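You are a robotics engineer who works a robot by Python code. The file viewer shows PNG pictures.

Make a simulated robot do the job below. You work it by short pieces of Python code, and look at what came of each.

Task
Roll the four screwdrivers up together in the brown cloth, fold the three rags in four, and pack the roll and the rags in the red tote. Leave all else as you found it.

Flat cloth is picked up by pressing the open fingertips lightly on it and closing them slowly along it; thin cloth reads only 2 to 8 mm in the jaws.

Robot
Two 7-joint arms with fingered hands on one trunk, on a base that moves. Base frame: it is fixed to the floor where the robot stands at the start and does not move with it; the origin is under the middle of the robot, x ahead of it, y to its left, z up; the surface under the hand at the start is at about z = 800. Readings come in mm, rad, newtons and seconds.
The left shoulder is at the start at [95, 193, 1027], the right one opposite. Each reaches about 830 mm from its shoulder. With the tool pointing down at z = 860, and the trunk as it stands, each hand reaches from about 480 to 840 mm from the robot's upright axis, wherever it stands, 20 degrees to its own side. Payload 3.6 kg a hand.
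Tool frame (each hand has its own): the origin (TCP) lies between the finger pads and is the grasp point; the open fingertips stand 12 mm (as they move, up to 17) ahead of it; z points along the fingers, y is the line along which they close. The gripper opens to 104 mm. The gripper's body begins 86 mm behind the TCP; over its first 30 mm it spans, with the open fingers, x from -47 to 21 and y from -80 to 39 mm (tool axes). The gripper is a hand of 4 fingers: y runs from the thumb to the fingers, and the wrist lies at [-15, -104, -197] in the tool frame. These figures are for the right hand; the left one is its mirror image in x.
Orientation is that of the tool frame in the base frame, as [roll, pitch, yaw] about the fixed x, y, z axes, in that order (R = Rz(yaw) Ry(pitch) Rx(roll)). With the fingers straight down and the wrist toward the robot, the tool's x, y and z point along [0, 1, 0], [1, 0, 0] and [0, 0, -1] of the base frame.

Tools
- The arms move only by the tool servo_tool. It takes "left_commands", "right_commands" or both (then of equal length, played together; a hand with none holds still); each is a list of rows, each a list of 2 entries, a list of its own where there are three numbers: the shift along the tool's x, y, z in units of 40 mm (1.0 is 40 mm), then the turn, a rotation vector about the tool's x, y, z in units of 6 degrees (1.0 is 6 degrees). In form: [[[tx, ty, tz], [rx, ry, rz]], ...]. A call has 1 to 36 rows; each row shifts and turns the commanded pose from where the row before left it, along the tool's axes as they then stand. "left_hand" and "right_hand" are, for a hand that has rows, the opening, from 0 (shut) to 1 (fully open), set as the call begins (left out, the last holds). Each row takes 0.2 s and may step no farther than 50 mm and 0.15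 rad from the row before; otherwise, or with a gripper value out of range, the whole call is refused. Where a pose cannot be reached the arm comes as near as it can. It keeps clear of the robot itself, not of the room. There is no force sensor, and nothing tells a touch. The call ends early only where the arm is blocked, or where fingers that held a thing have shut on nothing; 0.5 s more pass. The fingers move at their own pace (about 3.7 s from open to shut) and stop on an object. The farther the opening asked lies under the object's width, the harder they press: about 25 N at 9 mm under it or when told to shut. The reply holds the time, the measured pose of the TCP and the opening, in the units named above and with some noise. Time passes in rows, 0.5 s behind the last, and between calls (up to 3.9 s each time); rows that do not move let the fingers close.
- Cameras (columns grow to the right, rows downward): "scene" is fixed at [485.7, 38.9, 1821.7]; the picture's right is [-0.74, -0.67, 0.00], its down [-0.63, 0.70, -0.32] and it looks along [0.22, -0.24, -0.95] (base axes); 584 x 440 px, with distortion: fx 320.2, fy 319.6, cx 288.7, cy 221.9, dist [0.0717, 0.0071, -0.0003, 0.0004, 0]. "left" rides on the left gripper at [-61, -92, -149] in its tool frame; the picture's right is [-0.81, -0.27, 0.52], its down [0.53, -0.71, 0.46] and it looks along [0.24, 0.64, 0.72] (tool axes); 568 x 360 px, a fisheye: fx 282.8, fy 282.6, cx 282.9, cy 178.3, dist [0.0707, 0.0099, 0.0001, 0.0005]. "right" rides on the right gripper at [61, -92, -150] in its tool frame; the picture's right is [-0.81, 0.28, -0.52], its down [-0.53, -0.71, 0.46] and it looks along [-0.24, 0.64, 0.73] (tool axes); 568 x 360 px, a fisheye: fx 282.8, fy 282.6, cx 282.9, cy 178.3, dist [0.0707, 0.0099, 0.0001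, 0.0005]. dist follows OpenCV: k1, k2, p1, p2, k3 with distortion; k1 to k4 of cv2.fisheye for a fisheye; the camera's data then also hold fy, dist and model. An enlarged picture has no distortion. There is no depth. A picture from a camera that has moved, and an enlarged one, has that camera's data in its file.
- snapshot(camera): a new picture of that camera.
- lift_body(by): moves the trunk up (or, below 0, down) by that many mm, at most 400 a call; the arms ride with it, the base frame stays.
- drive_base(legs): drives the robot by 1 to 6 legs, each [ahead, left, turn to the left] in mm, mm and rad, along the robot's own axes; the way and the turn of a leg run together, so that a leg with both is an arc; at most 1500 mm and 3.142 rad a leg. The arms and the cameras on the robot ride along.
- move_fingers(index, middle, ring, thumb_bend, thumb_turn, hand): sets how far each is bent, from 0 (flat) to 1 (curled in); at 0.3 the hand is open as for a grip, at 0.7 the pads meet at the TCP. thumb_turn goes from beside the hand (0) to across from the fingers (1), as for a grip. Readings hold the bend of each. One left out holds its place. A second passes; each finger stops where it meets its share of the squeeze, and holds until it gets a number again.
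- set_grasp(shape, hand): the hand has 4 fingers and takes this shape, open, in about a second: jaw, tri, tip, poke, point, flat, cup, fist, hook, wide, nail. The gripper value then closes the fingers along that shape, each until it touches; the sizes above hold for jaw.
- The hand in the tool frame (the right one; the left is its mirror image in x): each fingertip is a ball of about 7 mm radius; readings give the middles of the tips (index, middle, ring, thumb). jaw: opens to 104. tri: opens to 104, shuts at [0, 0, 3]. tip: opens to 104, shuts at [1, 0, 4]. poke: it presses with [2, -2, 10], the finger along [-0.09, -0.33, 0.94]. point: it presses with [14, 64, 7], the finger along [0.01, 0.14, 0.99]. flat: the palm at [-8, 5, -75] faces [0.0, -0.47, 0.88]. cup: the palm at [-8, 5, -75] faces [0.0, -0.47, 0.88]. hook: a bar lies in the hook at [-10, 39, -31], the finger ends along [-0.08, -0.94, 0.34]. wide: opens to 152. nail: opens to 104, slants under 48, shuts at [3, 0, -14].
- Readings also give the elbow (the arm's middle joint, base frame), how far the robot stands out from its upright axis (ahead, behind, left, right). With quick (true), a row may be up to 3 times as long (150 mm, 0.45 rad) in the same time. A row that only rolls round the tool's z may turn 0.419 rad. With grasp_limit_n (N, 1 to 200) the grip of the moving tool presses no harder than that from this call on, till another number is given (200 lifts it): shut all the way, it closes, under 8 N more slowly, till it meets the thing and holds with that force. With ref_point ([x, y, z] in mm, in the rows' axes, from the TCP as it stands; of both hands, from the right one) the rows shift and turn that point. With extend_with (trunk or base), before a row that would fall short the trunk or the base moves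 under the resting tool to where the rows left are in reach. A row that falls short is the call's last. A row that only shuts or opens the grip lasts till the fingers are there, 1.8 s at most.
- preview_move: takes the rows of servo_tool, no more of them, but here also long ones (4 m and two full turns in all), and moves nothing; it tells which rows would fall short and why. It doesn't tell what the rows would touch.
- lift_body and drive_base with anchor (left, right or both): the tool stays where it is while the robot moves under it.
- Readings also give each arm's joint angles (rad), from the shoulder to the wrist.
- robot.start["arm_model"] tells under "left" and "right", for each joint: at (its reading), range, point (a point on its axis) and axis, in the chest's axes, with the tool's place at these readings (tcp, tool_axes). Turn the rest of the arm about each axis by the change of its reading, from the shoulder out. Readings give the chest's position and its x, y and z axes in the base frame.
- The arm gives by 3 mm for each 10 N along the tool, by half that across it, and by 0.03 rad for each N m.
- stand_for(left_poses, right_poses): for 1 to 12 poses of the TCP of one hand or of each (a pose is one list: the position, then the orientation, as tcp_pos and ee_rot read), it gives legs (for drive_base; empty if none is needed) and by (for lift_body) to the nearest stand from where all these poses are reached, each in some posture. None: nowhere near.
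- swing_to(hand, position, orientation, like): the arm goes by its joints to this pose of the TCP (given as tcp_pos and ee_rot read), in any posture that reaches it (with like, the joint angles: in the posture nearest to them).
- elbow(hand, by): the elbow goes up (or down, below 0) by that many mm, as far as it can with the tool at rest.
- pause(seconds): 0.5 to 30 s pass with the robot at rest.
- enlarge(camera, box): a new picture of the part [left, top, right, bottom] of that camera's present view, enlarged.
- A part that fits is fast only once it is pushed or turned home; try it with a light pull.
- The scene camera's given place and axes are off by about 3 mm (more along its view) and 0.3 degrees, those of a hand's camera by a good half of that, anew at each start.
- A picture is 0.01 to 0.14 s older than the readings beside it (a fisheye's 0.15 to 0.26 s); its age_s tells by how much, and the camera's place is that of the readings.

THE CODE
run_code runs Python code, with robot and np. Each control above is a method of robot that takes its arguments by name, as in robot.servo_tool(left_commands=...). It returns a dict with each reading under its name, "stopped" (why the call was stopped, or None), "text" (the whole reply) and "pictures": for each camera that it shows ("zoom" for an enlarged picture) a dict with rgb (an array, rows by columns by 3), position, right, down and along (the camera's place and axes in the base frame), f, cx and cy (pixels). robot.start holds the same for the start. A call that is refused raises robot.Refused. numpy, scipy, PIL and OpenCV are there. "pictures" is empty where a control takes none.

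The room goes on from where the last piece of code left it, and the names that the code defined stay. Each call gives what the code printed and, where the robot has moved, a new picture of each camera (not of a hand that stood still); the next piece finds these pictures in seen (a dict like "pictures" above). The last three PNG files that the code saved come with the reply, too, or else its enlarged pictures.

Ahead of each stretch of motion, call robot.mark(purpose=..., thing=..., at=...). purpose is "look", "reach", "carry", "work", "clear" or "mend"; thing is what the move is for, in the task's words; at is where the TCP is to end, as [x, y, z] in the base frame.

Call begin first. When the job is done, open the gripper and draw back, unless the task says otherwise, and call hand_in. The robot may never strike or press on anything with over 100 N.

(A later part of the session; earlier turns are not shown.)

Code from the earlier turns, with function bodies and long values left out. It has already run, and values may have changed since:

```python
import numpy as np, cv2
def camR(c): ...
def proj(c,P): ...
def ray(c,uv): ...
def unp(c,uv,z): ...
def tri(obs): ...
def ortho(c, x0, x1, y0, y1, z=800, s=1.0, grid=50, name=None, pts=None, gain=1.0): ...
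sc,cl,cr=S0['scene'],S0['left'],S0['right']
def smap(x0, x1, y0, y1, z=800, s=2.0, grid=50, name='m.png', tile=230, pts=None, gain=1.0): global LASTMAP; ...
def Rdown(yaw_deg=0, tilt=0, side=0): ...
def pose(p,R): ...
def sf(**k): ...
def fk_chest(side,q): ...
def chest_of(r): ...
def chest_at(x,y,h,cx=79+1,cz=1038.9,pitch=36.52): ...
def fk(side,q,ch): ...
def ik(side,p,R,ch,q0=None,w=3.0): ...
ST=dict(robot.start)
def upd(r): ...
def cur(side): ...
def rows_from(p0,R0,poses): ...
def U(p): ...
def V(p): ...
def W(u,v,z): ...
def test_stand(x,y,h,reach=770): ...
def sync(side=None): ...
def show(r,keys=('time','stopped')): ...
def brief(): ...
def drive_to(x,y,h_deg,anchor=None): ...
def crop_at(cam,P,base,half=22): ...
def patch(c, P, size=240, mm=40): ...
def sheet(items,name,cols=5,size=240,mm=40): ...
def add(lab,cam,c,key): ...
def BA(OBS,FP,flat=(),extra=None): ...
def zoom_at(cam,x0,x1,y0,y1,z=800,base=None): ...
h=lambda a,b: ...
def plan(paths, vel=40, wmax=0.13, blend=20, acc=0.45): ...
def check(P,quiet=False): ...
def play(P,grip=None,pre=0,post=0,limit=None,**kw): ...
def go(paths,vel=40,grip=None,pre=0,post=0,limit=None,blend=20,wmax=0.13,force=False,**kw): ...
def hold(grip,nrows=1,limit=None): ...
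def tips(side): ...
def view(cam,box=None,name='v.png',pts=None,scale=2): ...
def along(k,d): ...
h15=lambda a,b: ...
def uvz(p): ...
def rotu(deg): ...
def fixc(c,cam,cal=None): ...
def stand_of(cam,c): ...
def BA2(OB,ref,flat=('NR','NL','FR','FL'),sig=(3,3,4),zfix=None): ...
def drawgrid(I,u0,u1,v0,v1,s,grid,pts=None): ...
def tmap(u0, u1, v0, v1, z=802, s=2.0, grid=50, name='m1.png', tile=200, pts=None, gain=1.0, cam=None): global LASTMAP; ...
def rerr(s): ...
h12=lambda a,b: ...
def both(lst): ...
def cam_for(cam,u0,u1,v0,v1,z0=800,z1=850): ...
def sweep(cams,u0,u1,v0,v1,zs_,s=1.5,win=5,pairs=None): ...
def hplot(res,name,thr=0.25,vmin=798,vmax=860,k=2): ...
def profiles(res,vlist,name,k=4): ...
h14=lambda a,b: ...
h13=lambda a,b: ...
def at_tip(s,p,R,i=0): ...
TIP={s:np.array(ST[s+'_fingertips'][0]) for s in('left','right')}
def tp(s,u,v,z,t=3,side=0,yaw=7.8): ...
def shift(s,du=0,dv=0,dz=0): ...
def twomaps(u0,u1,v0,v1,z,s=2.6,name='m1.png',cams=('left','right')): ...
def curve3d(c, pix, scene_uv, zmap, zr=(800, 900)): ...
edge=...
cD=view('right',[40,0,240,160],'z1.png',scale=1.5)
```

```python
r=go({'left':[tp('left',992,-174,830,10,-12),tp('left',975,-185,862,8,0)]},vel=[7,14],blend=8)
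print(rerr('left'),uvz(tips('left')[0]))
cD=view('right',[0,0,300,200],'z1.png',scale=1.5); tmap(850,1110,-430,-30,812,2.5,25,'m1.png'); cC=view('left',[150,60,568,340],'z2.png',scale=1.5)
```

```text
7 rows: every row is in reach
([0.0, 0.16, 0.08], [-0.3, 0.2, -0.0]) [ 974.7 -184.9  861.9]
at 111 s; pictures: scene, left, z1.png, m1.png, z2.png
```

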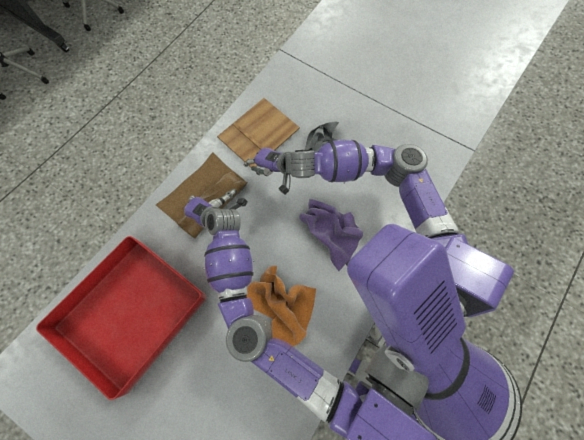

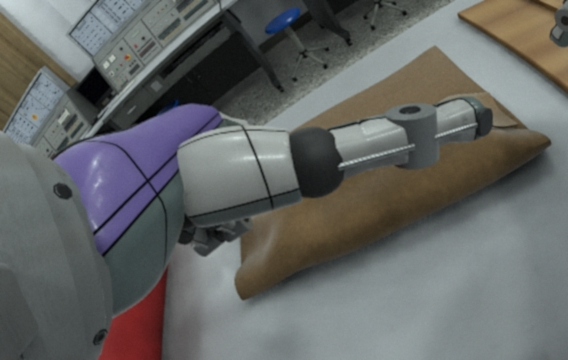

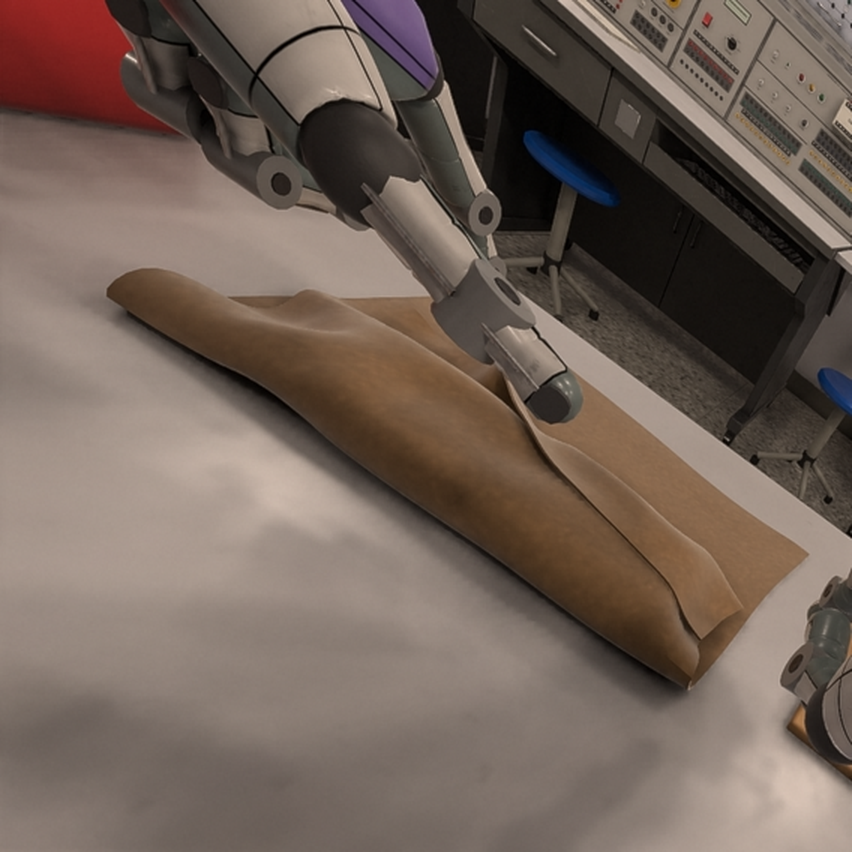

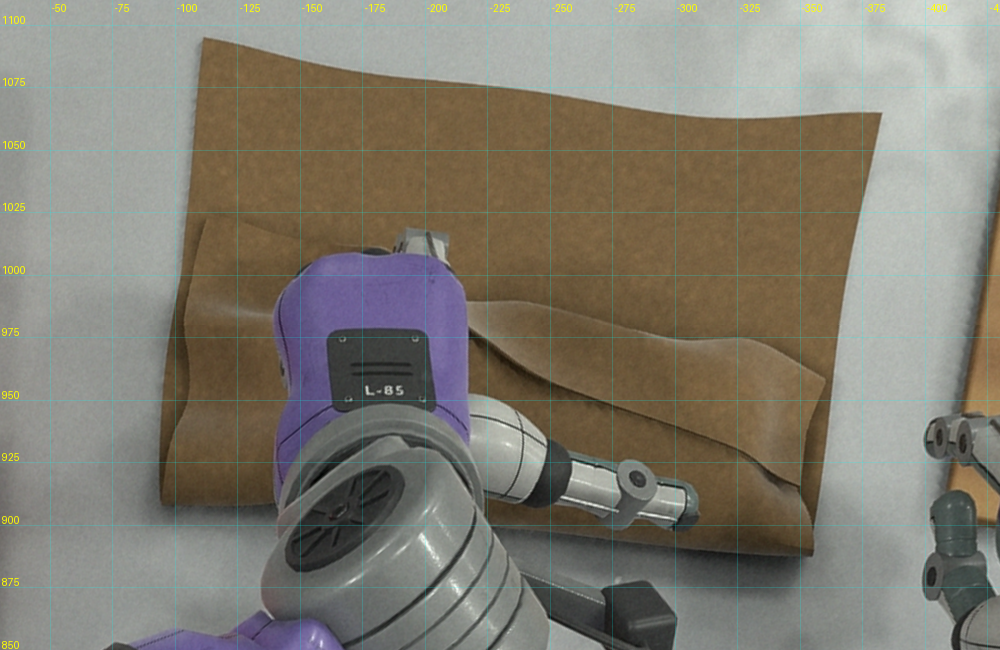

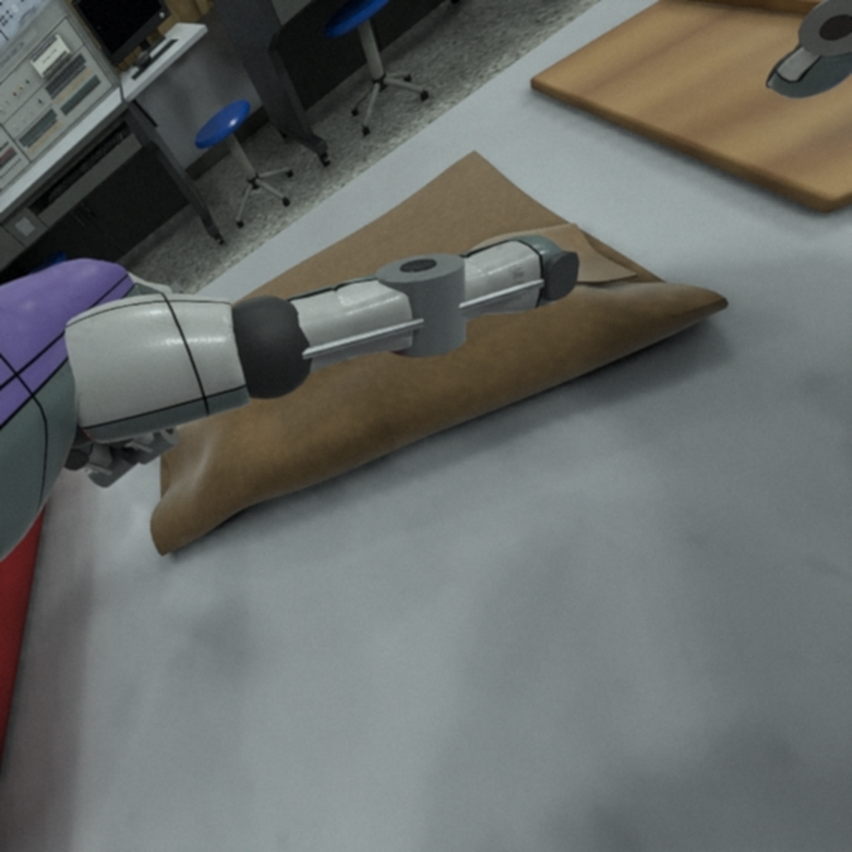

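```python
r=upd(robot.move_fingers(thumb_bend=0.05,thumb_turn=0.97,hand='right'))
r=go({'left':[tp('left',965,-110,890,5),tp('left',955,-50,900,3)],'right':[tp('right',945,-300,875,6),tp('right',988,-200,850,3)]},vel=[30,25],blend=20)
r=upd(robot.move_fingers(thumb_bend=0.05,thumb_turn=0.97,hand='left'))
print(ST['right_fingertips'],ST['left_fingertips']); print([uvz(t) for t in tips('right')])
TIP['right']=np.array(ST['right_fingertips'][0])
cD=view('left',[300,20,568,250],'z1.png',scale=1.5); tmap(850,1110,-430,-30,812,2.5,25,'m1.png'); cC=view('right',[130,80,380,300],'z2.png',scale=1.5)
```

```text
9 rows: every row is in reach
[[13.6, 63.9, 0.9], [-9.5, -6.9, -57.0], [-25.1, -9.2, -63.1], [5.2, -77.6, -5.4]] [[-13.8, 62.2, -0.1], [9.6, -6.4, -58.8], [25.4, -8.8, -63.0], [-60.6, -68.8, -18.8]]
[array([ 989.8, -199.8,  850. ]), array([ 916. , -222.8,  904.1]), array([ 913.3, -238.4,  910.1]), array([ 848.1, -208.2,  848.7])]
at 116 s; pictures: scene, right, left, z1.png, m1.png, z2.png
```

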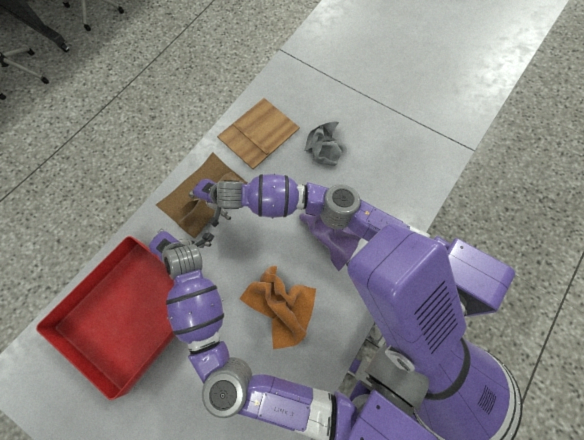

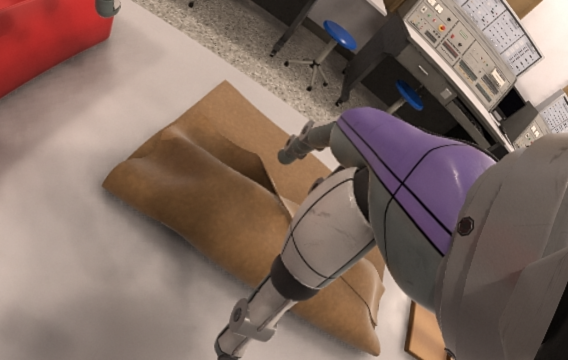

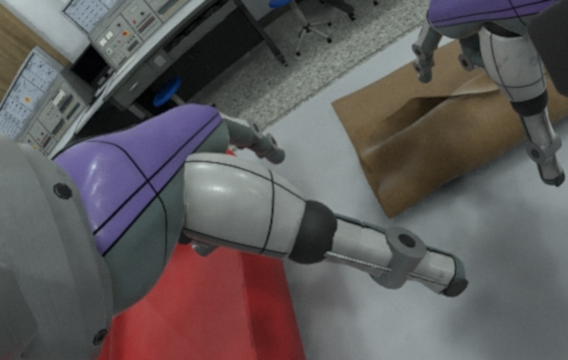

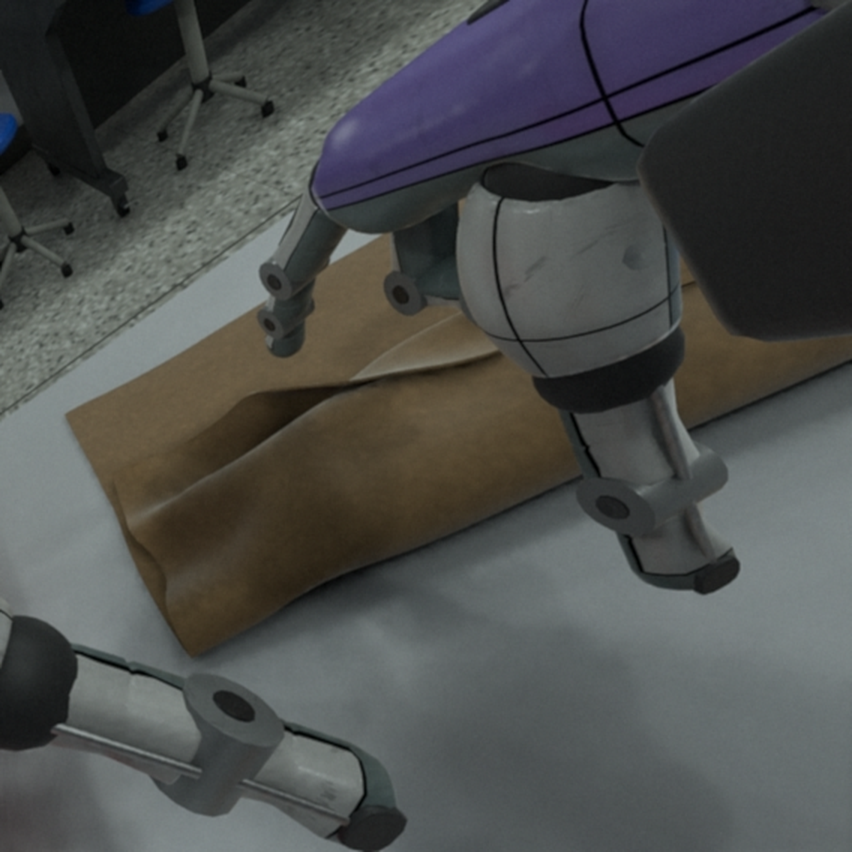

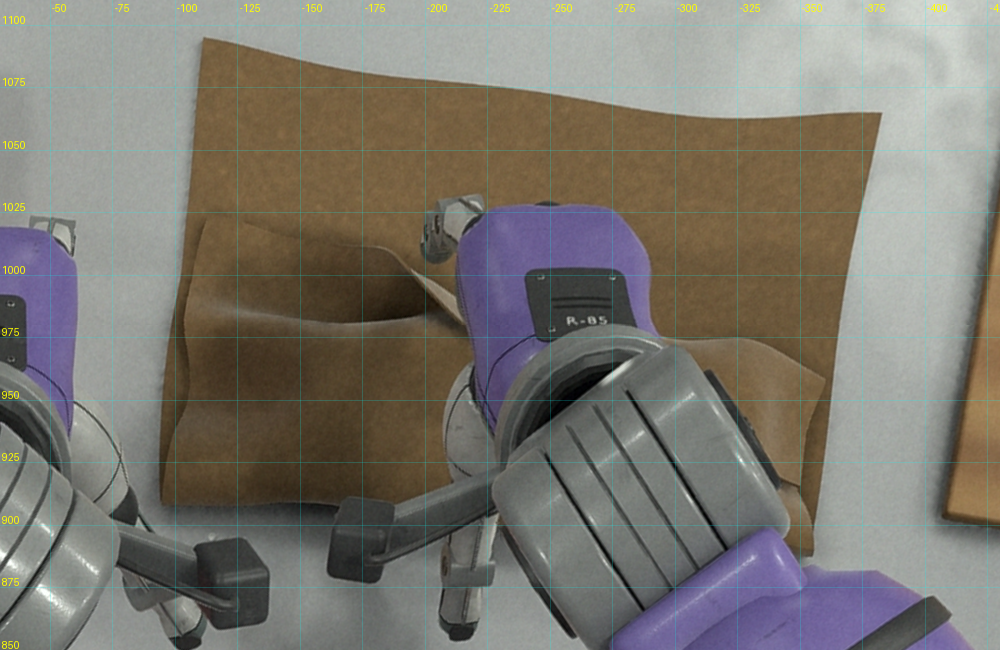

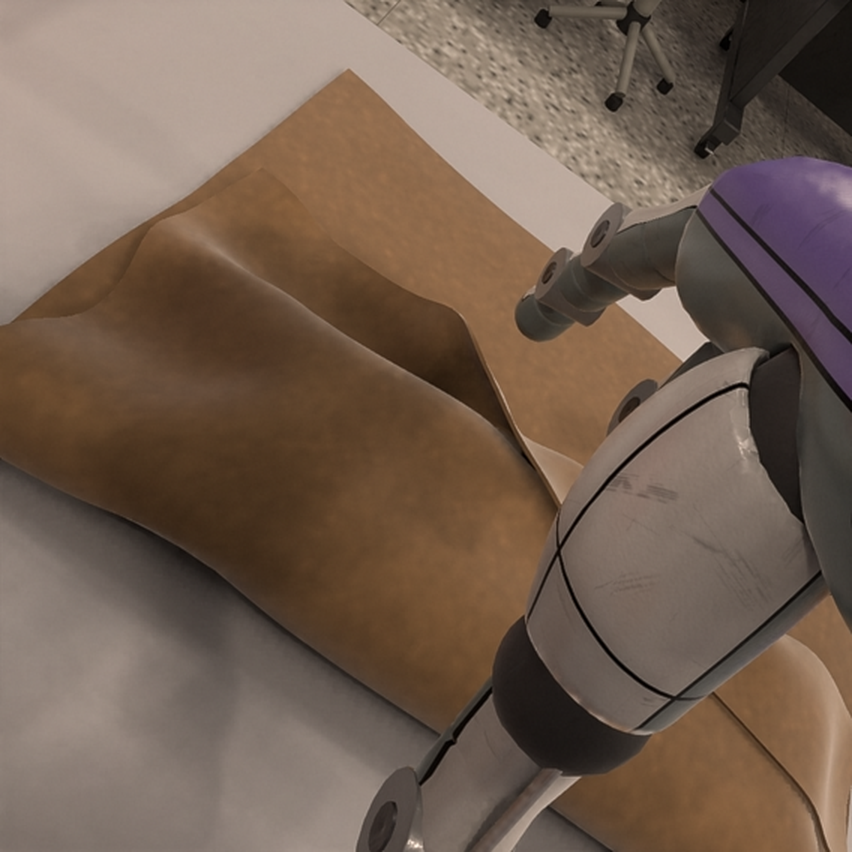

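```python
r=go({'right':[tp('right',989,-183,842,2),tp('right',989,-183,817,2),tp('right',988,-215,816,2),tp('right',992,-248,816,2)]},vel=[14,9,8,8],blend=8)
print(rerr('right'),uvz(tips('right')[0]),ST['right_elbow'])
cD=view('left',[300,20,568,250],'z1.png',scale=1.5); tmap(850,1110,-430,-30,812,2.5,25,'m1.png'); cC=view('right',[130,60,380,280],'z2.png',scale=1.5)
```

```text
13 rows: every row is in reach
([0.02, 0.17, 0.0], [-0.0, 0.2, 0.3]) [ 992.  -247.8  816.4] [604.0, -321.0, 1003.0]
at 119 s; pictures: scene, right, z1.png, m1.png, z2.png
```

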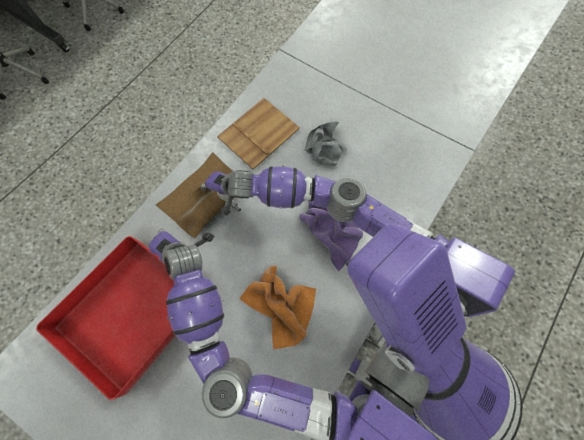

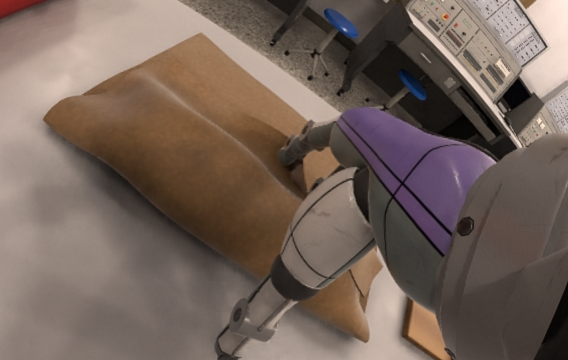

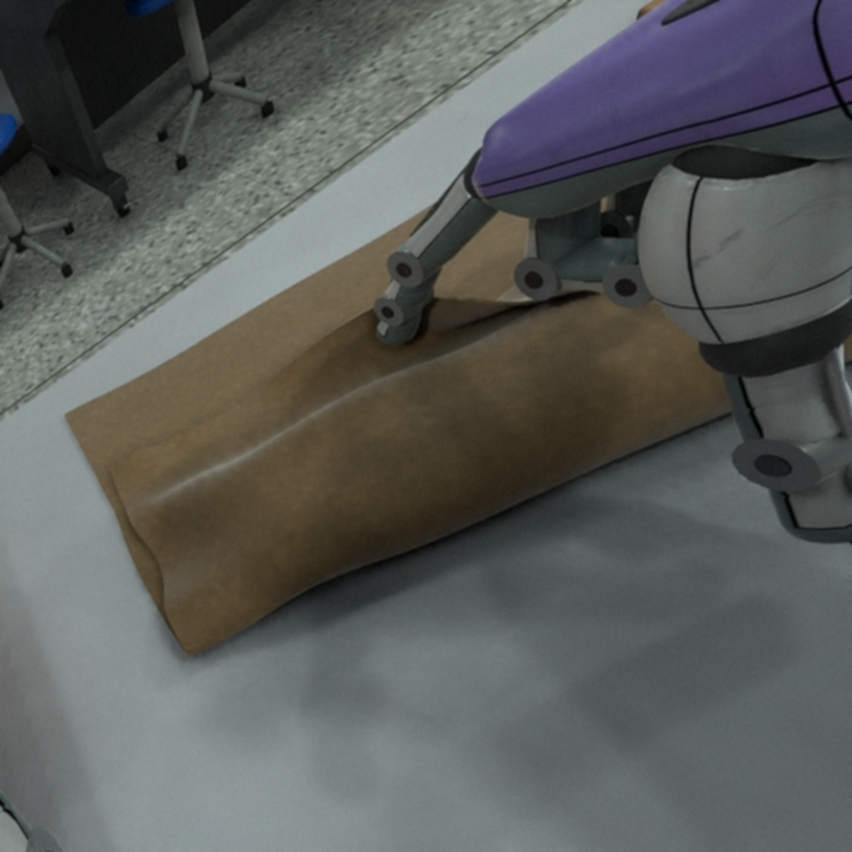

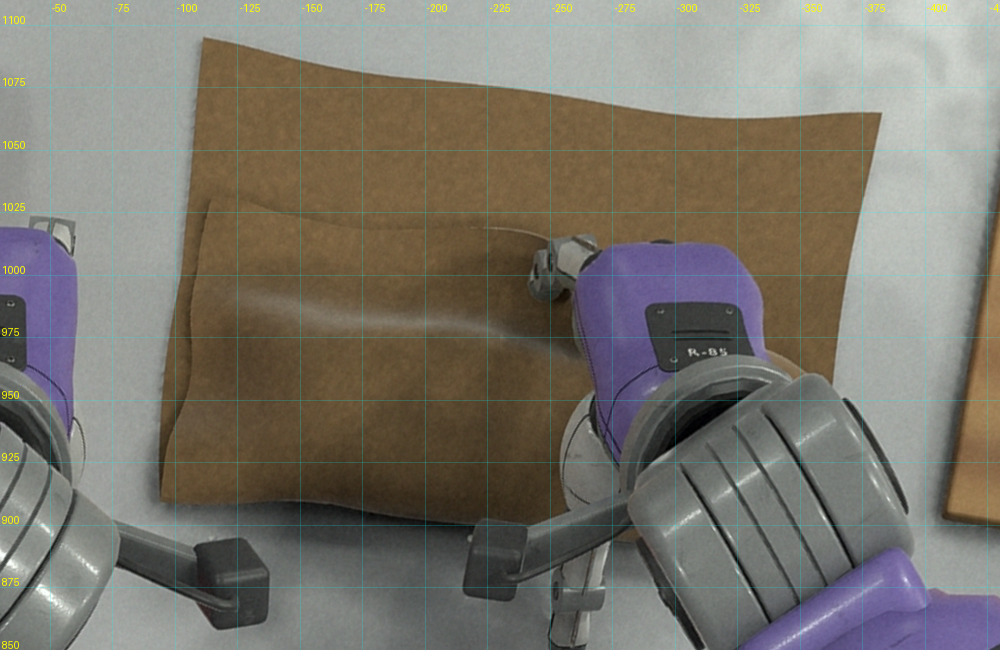

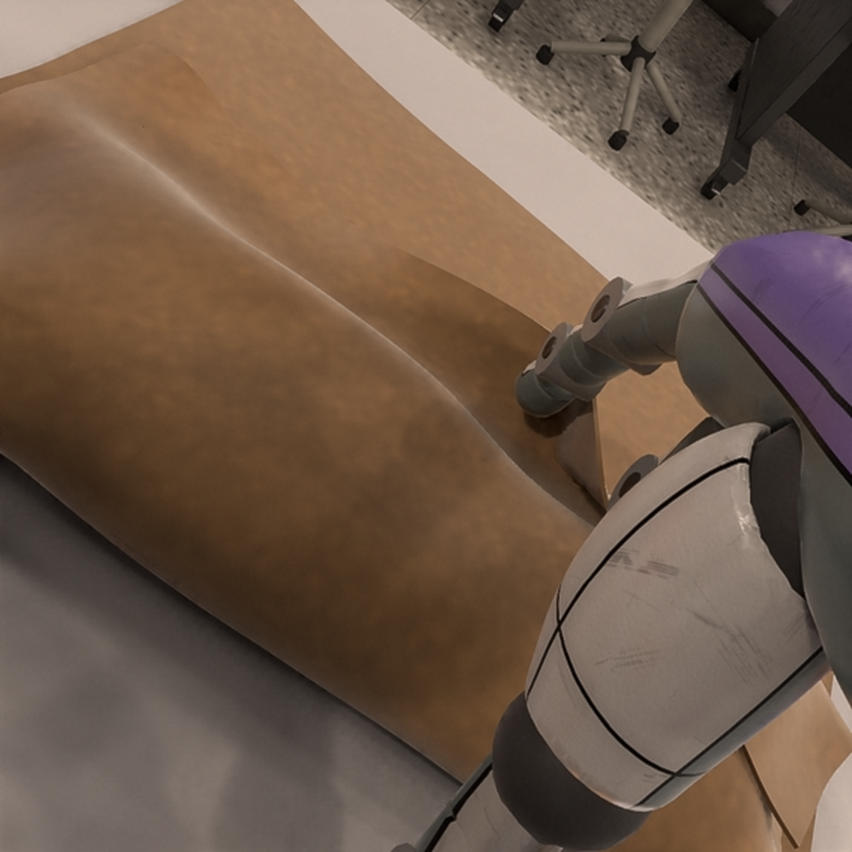

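```python
r=go({'right':[tp('right',984,-280,816,2),tp('right',978,-315,816,2),tp('right',982,-342,815,2),tp('right',996,-356,816,2),tp('right',990,-352,850,2)]},vel=[8,8,8,8,14],blend=8)
print(rerr('right'),uvz(tips('right')[0]),ST['right_elbow'])
cD=view('left',[300,20,568,250],'z1.png',scale=1.5); tmap(850,1110,-430,-30,812,2.5,25,'m1.png'); cC=view('right',[0,20,380,320],'z2.png',scale=1.5)
```

```text
17 rows: every row is in reach
([0.02, 0.11, 0.0], [0.3, -0.4, 0.6]) [ 990.3 -352.4  850.6] [599.0, -392.0, 1015.0]
at 123 s; pictures: scene, right, z1.png, m1.png, z2.png
```

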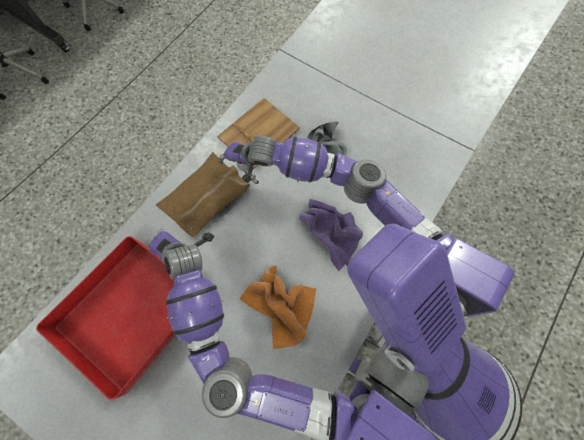

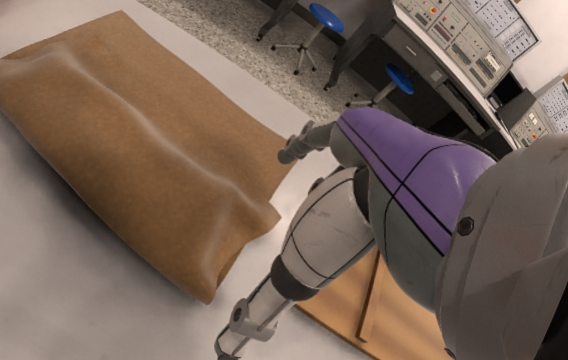

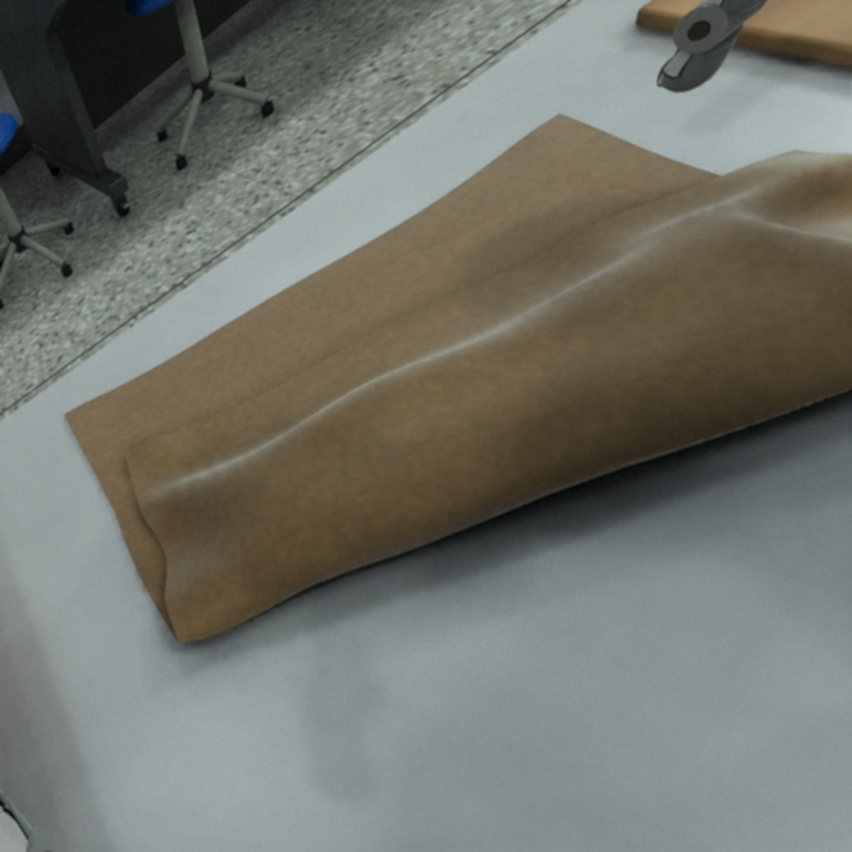

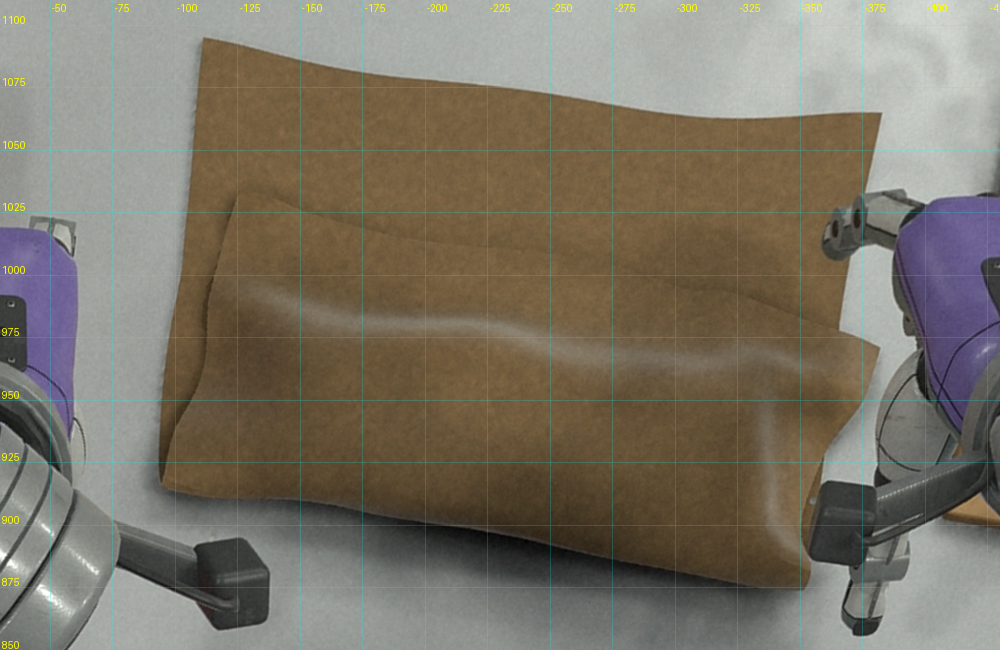

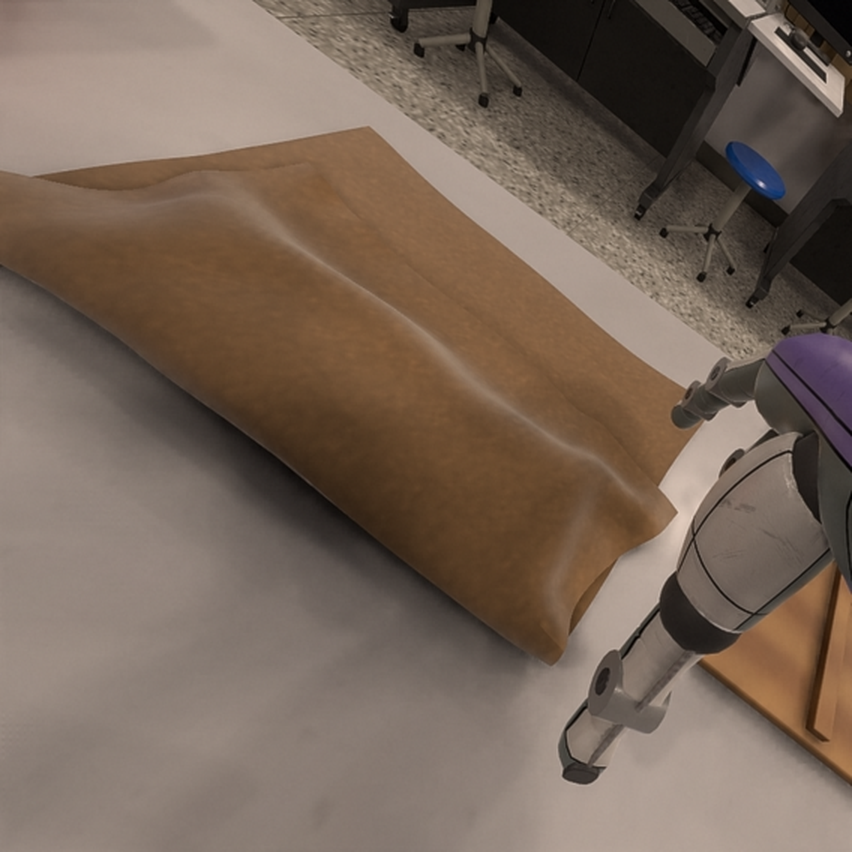

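```python
robot.mark(purpose='work',thing='brown cloth',at=list(W(765,-314,813)))
TIP['left']=np.array([-13.6,63.0,0.5])
r=go({'left':[tp('left',985,-135,865,3,-3),tp('left',1000,-160,838,3,-3),tp('left',998,-160,813,2,-3),tp('left',965,-160,812.5,1,-3),tp('left',900,-160,812.5,0,-3)],
      'right':[tp('right',990,-320,850,2,3),tp('right',985,-302,838,2,3),tp('right',982,-302,813,2,3),tp('right',950,-302,812.5,1,3),tp('right',893,-302,812.5,0,3)]},vel=[30,16,9,8,12],blend=8)
for s in('left','right'): print(s,rerr(s),uvz(tips(s)[0]),uvz(tips(s)[3]))
tmap(770,1080,-430,-30,812,2.5,25,'m1.png'); view('left',[200,20,568,320],'z1.png',scale=1.3); view('right',[0,20,368,320],'z2.png',scale=1.3)
```

```text
19 rows: every row is in reach
left ([-0.1, 0.08, -0.12], [-0.6, 0.0, 0.6]) [ 898.9 -159.8  814. ] [ 759.4 -151.8  820.4]
right ([-0.09, -0.19, -0.12], [0.5, -0.8, 0.3]) [ 893.4 -302.8  812.9] [ 751.9 -311.7  818.5]
at 127 s; pictures: scene, right, left, m1.png, z1.png, z2.png
```

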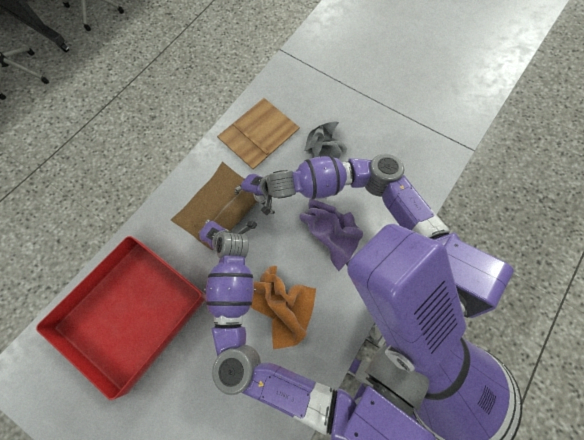

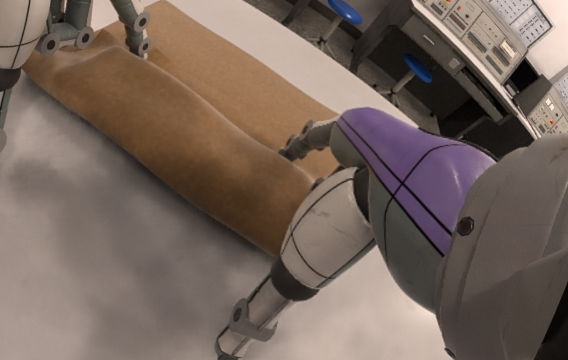

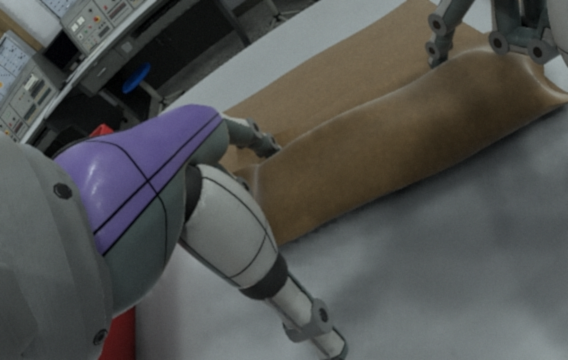

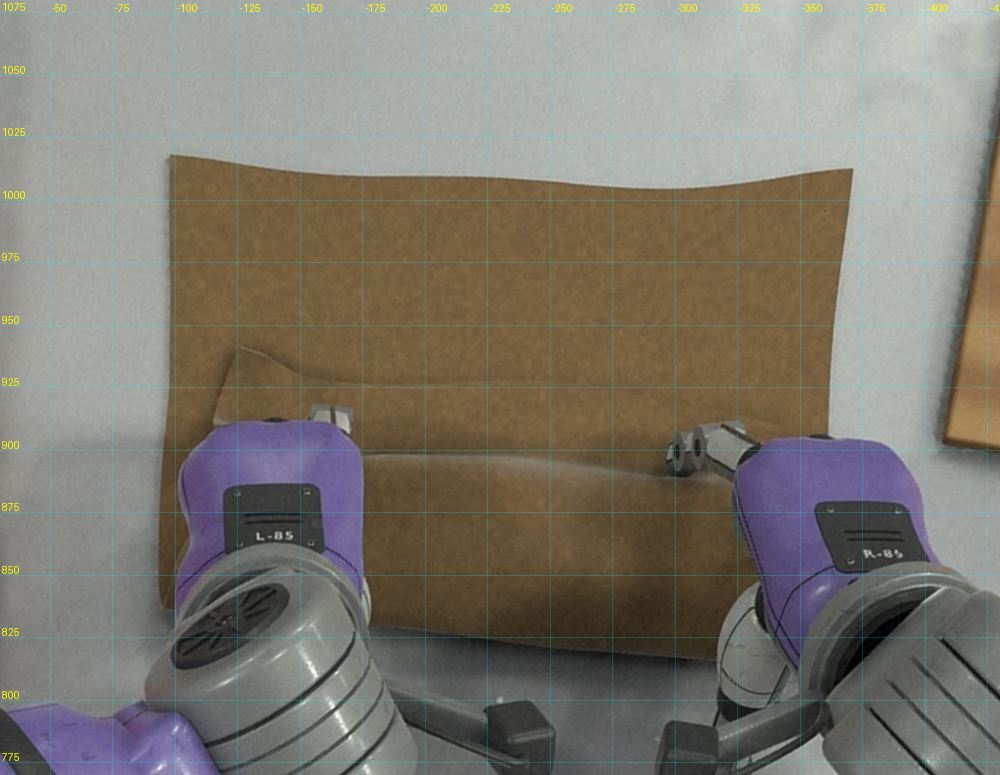

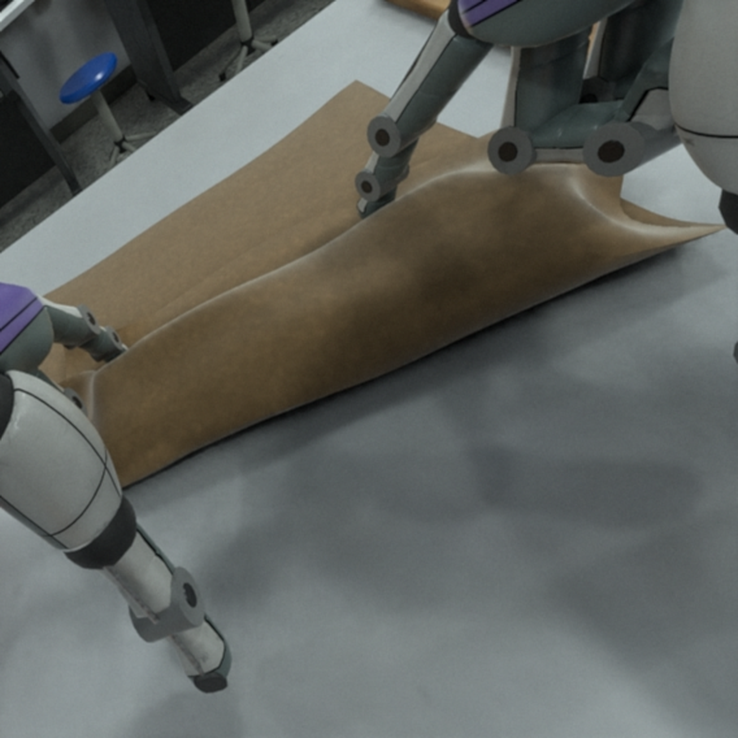

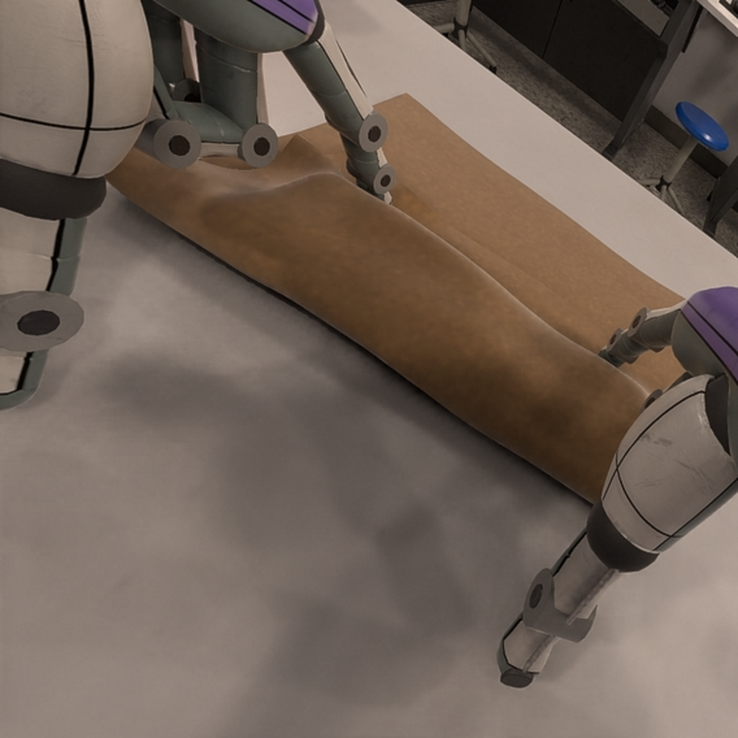

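```python
r=go({'left':[tp('left',820,-160,812.5,-1,-3),tp('left',824,-158,820,-1,-3),tp('left',850,-140,870,0,0)],
      'right':[tp('right',816,-302,812.5,-1,3),tp('right',820,-304,820,-1,3),tp('right',850,-330,870,0,0)]},vel=[13,8,22],blend=6)
for s in('left','right'): print(s,rerr(s),uvz(tips(s)[0]),uvz(tips(s)[3]))
for s in('left','right'): r=upd(robot.set_grasp(shape='jaw',hand=s))
tmap(700,980,-430,-30,812,2.5,25,'m1.png'); view('left',[200,20,568,320],'z1.png',scale=1.3); view('right',[0,20,368,320],'z2.png',scale=1.3)
```

```text
11 rows: every row is in reach
left ([-0.09, 0.17, -0.12], [-0.8, 0.1, -0.1]) [ 847.9 -139.7  871. ] [ 709.3 -132.2  877.6]
right ([0.09, -0.11, -0.0], [0.9, -0.4, 0.6]) [ 850.9 -330.5  870.5] [ 709.4 -338.9  877. ]
at 133 s; pictures: scene, right, left, m1.png, z1.png, z2.png
```

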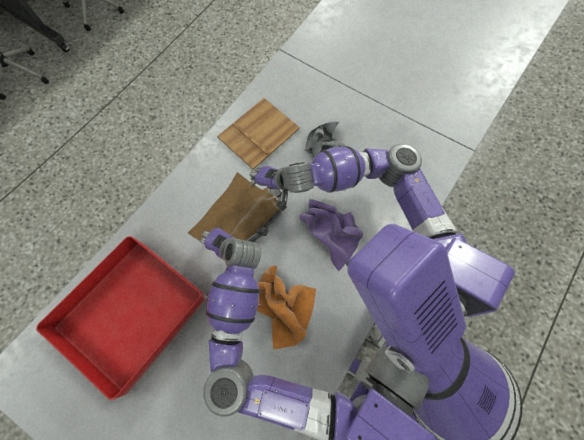

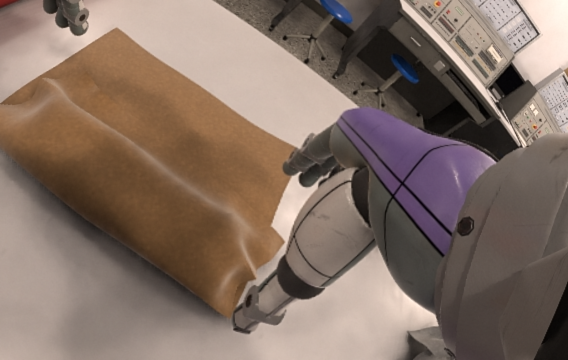

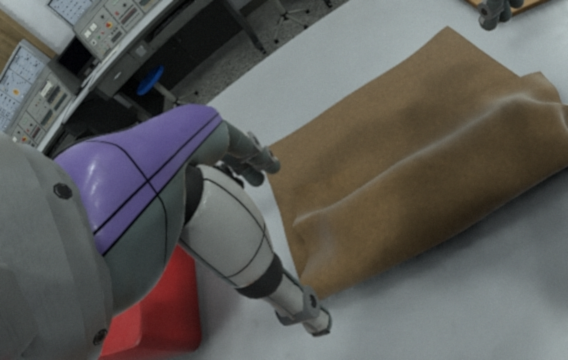

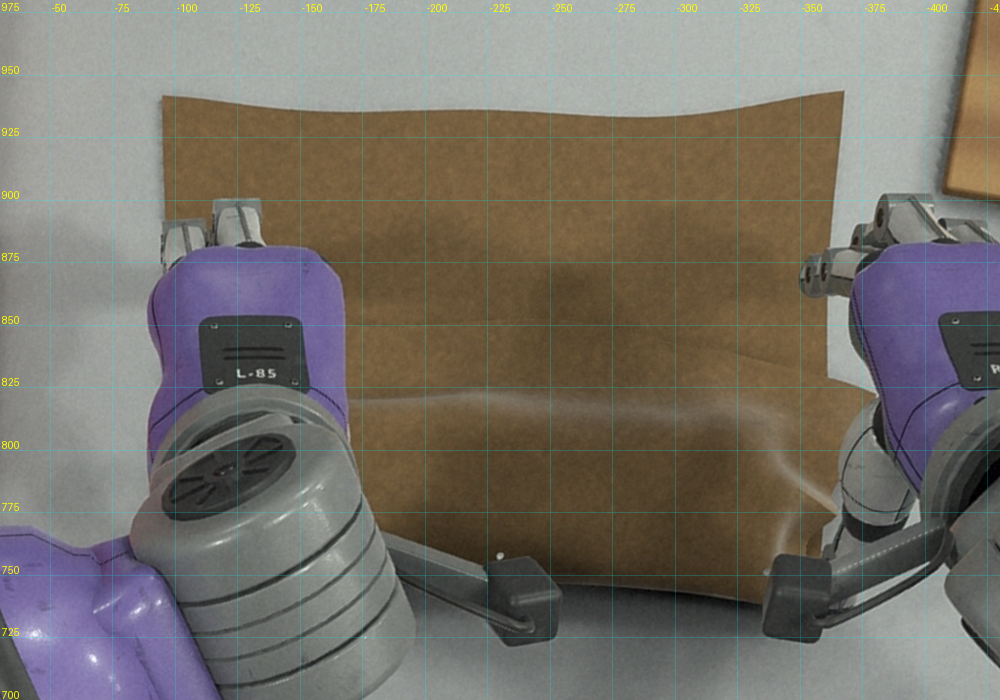

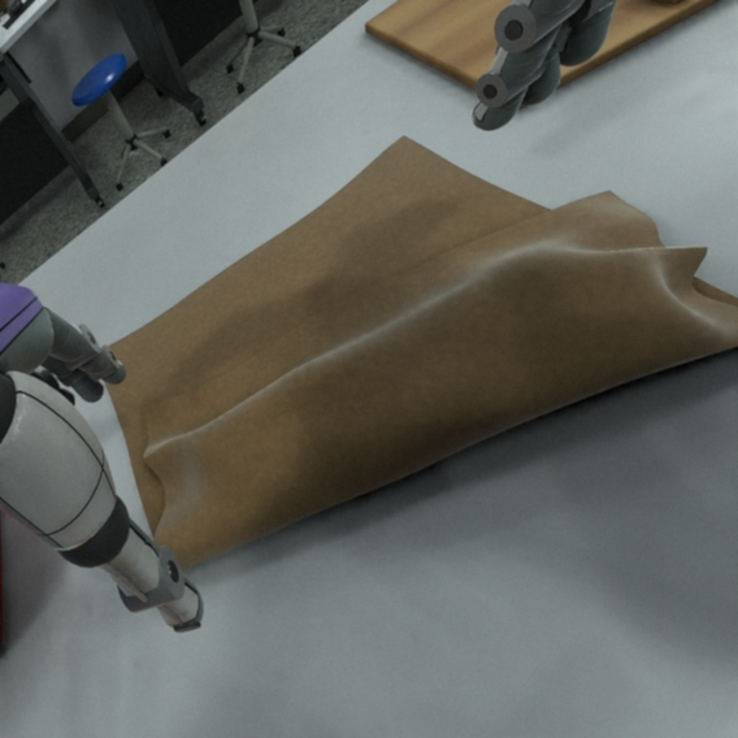

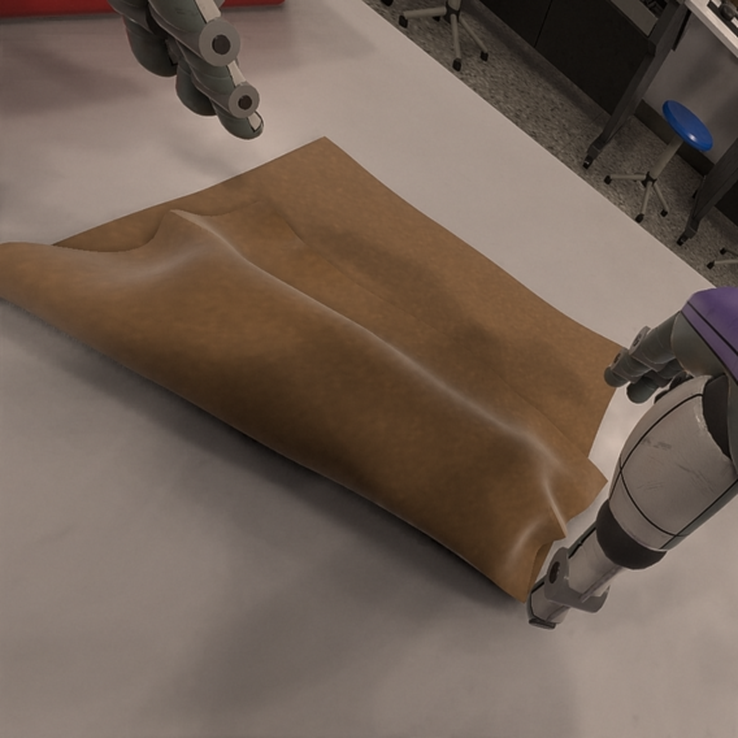

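```python
S_=fixc(sc,'scene')['position']
def rez(u,v,zmap,z): 
    A=W(u,v,zmap); return uvz(S_+(A-S_)*((z-S_[2])/(zmap-S_[2])))
print(rez(942,-95,812,802),rez(938,-116,812,802),rez(944,-367,812,802),rez(940,-347,812,802))
Rt=Rdown(7.8,-1)
robot.mark(purpose='reach',thing='brown cloth',at=list(W(913,-349,810)))
P=plan({'left':[(W(905,-117,850),Rt),(W(911,-116,816),Rt),(W(911,-116,809.7),Rt)],'right':[(W(905,-349,850),Rt),(W(913,-349,816),Rt),(W(913,-349,809.7),Rt)]},vel=[16,10,3],blend=8); check(P)
r=play(P,grip={'left':0.35,'right':0.35})
for s in('left','right'): print(s,rerr(s),[uvz(t) for t in tips(s)],ST[s+'_elbow'])
view('left',[200,20,568,320],'z1.png',scale=1.3); view('right',[0,20,368,320],'z2.png',scale=1.3)
```

```text
[946.5 -95.7 802. ] [ 942.5 -116.9  802. ] [ 948.5 -370.4  802. ] [ 944.5 -350.2  802. ]
14 rows: every row is in reach
left ([-0.28, -0.11, -0.0], [-0.6, 0.1, 3.1]) [array([ 934.2, -121.1,  808.2]), array([ 935.3, -105.6,  810.2]), array([936.2, -88.8, 812.1]), array([ 884.8, -115.5,  809.8])] [548.0, 120.0, 998.0]
right ([-0.51, -0.12, -0.17], [0.6, -0.6, 3.1]) [array([ 938. , -343.3,  809.5]), array([ 938.9, -360.5,  808. ]), array([ 939.4, -376.4,  813. ]), array([ 887.7, -350.3,  810.3])] [599.0, -388.0, 999.0]
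at 137 s; pictures: scene, right, left, z1.png, z2.png
```

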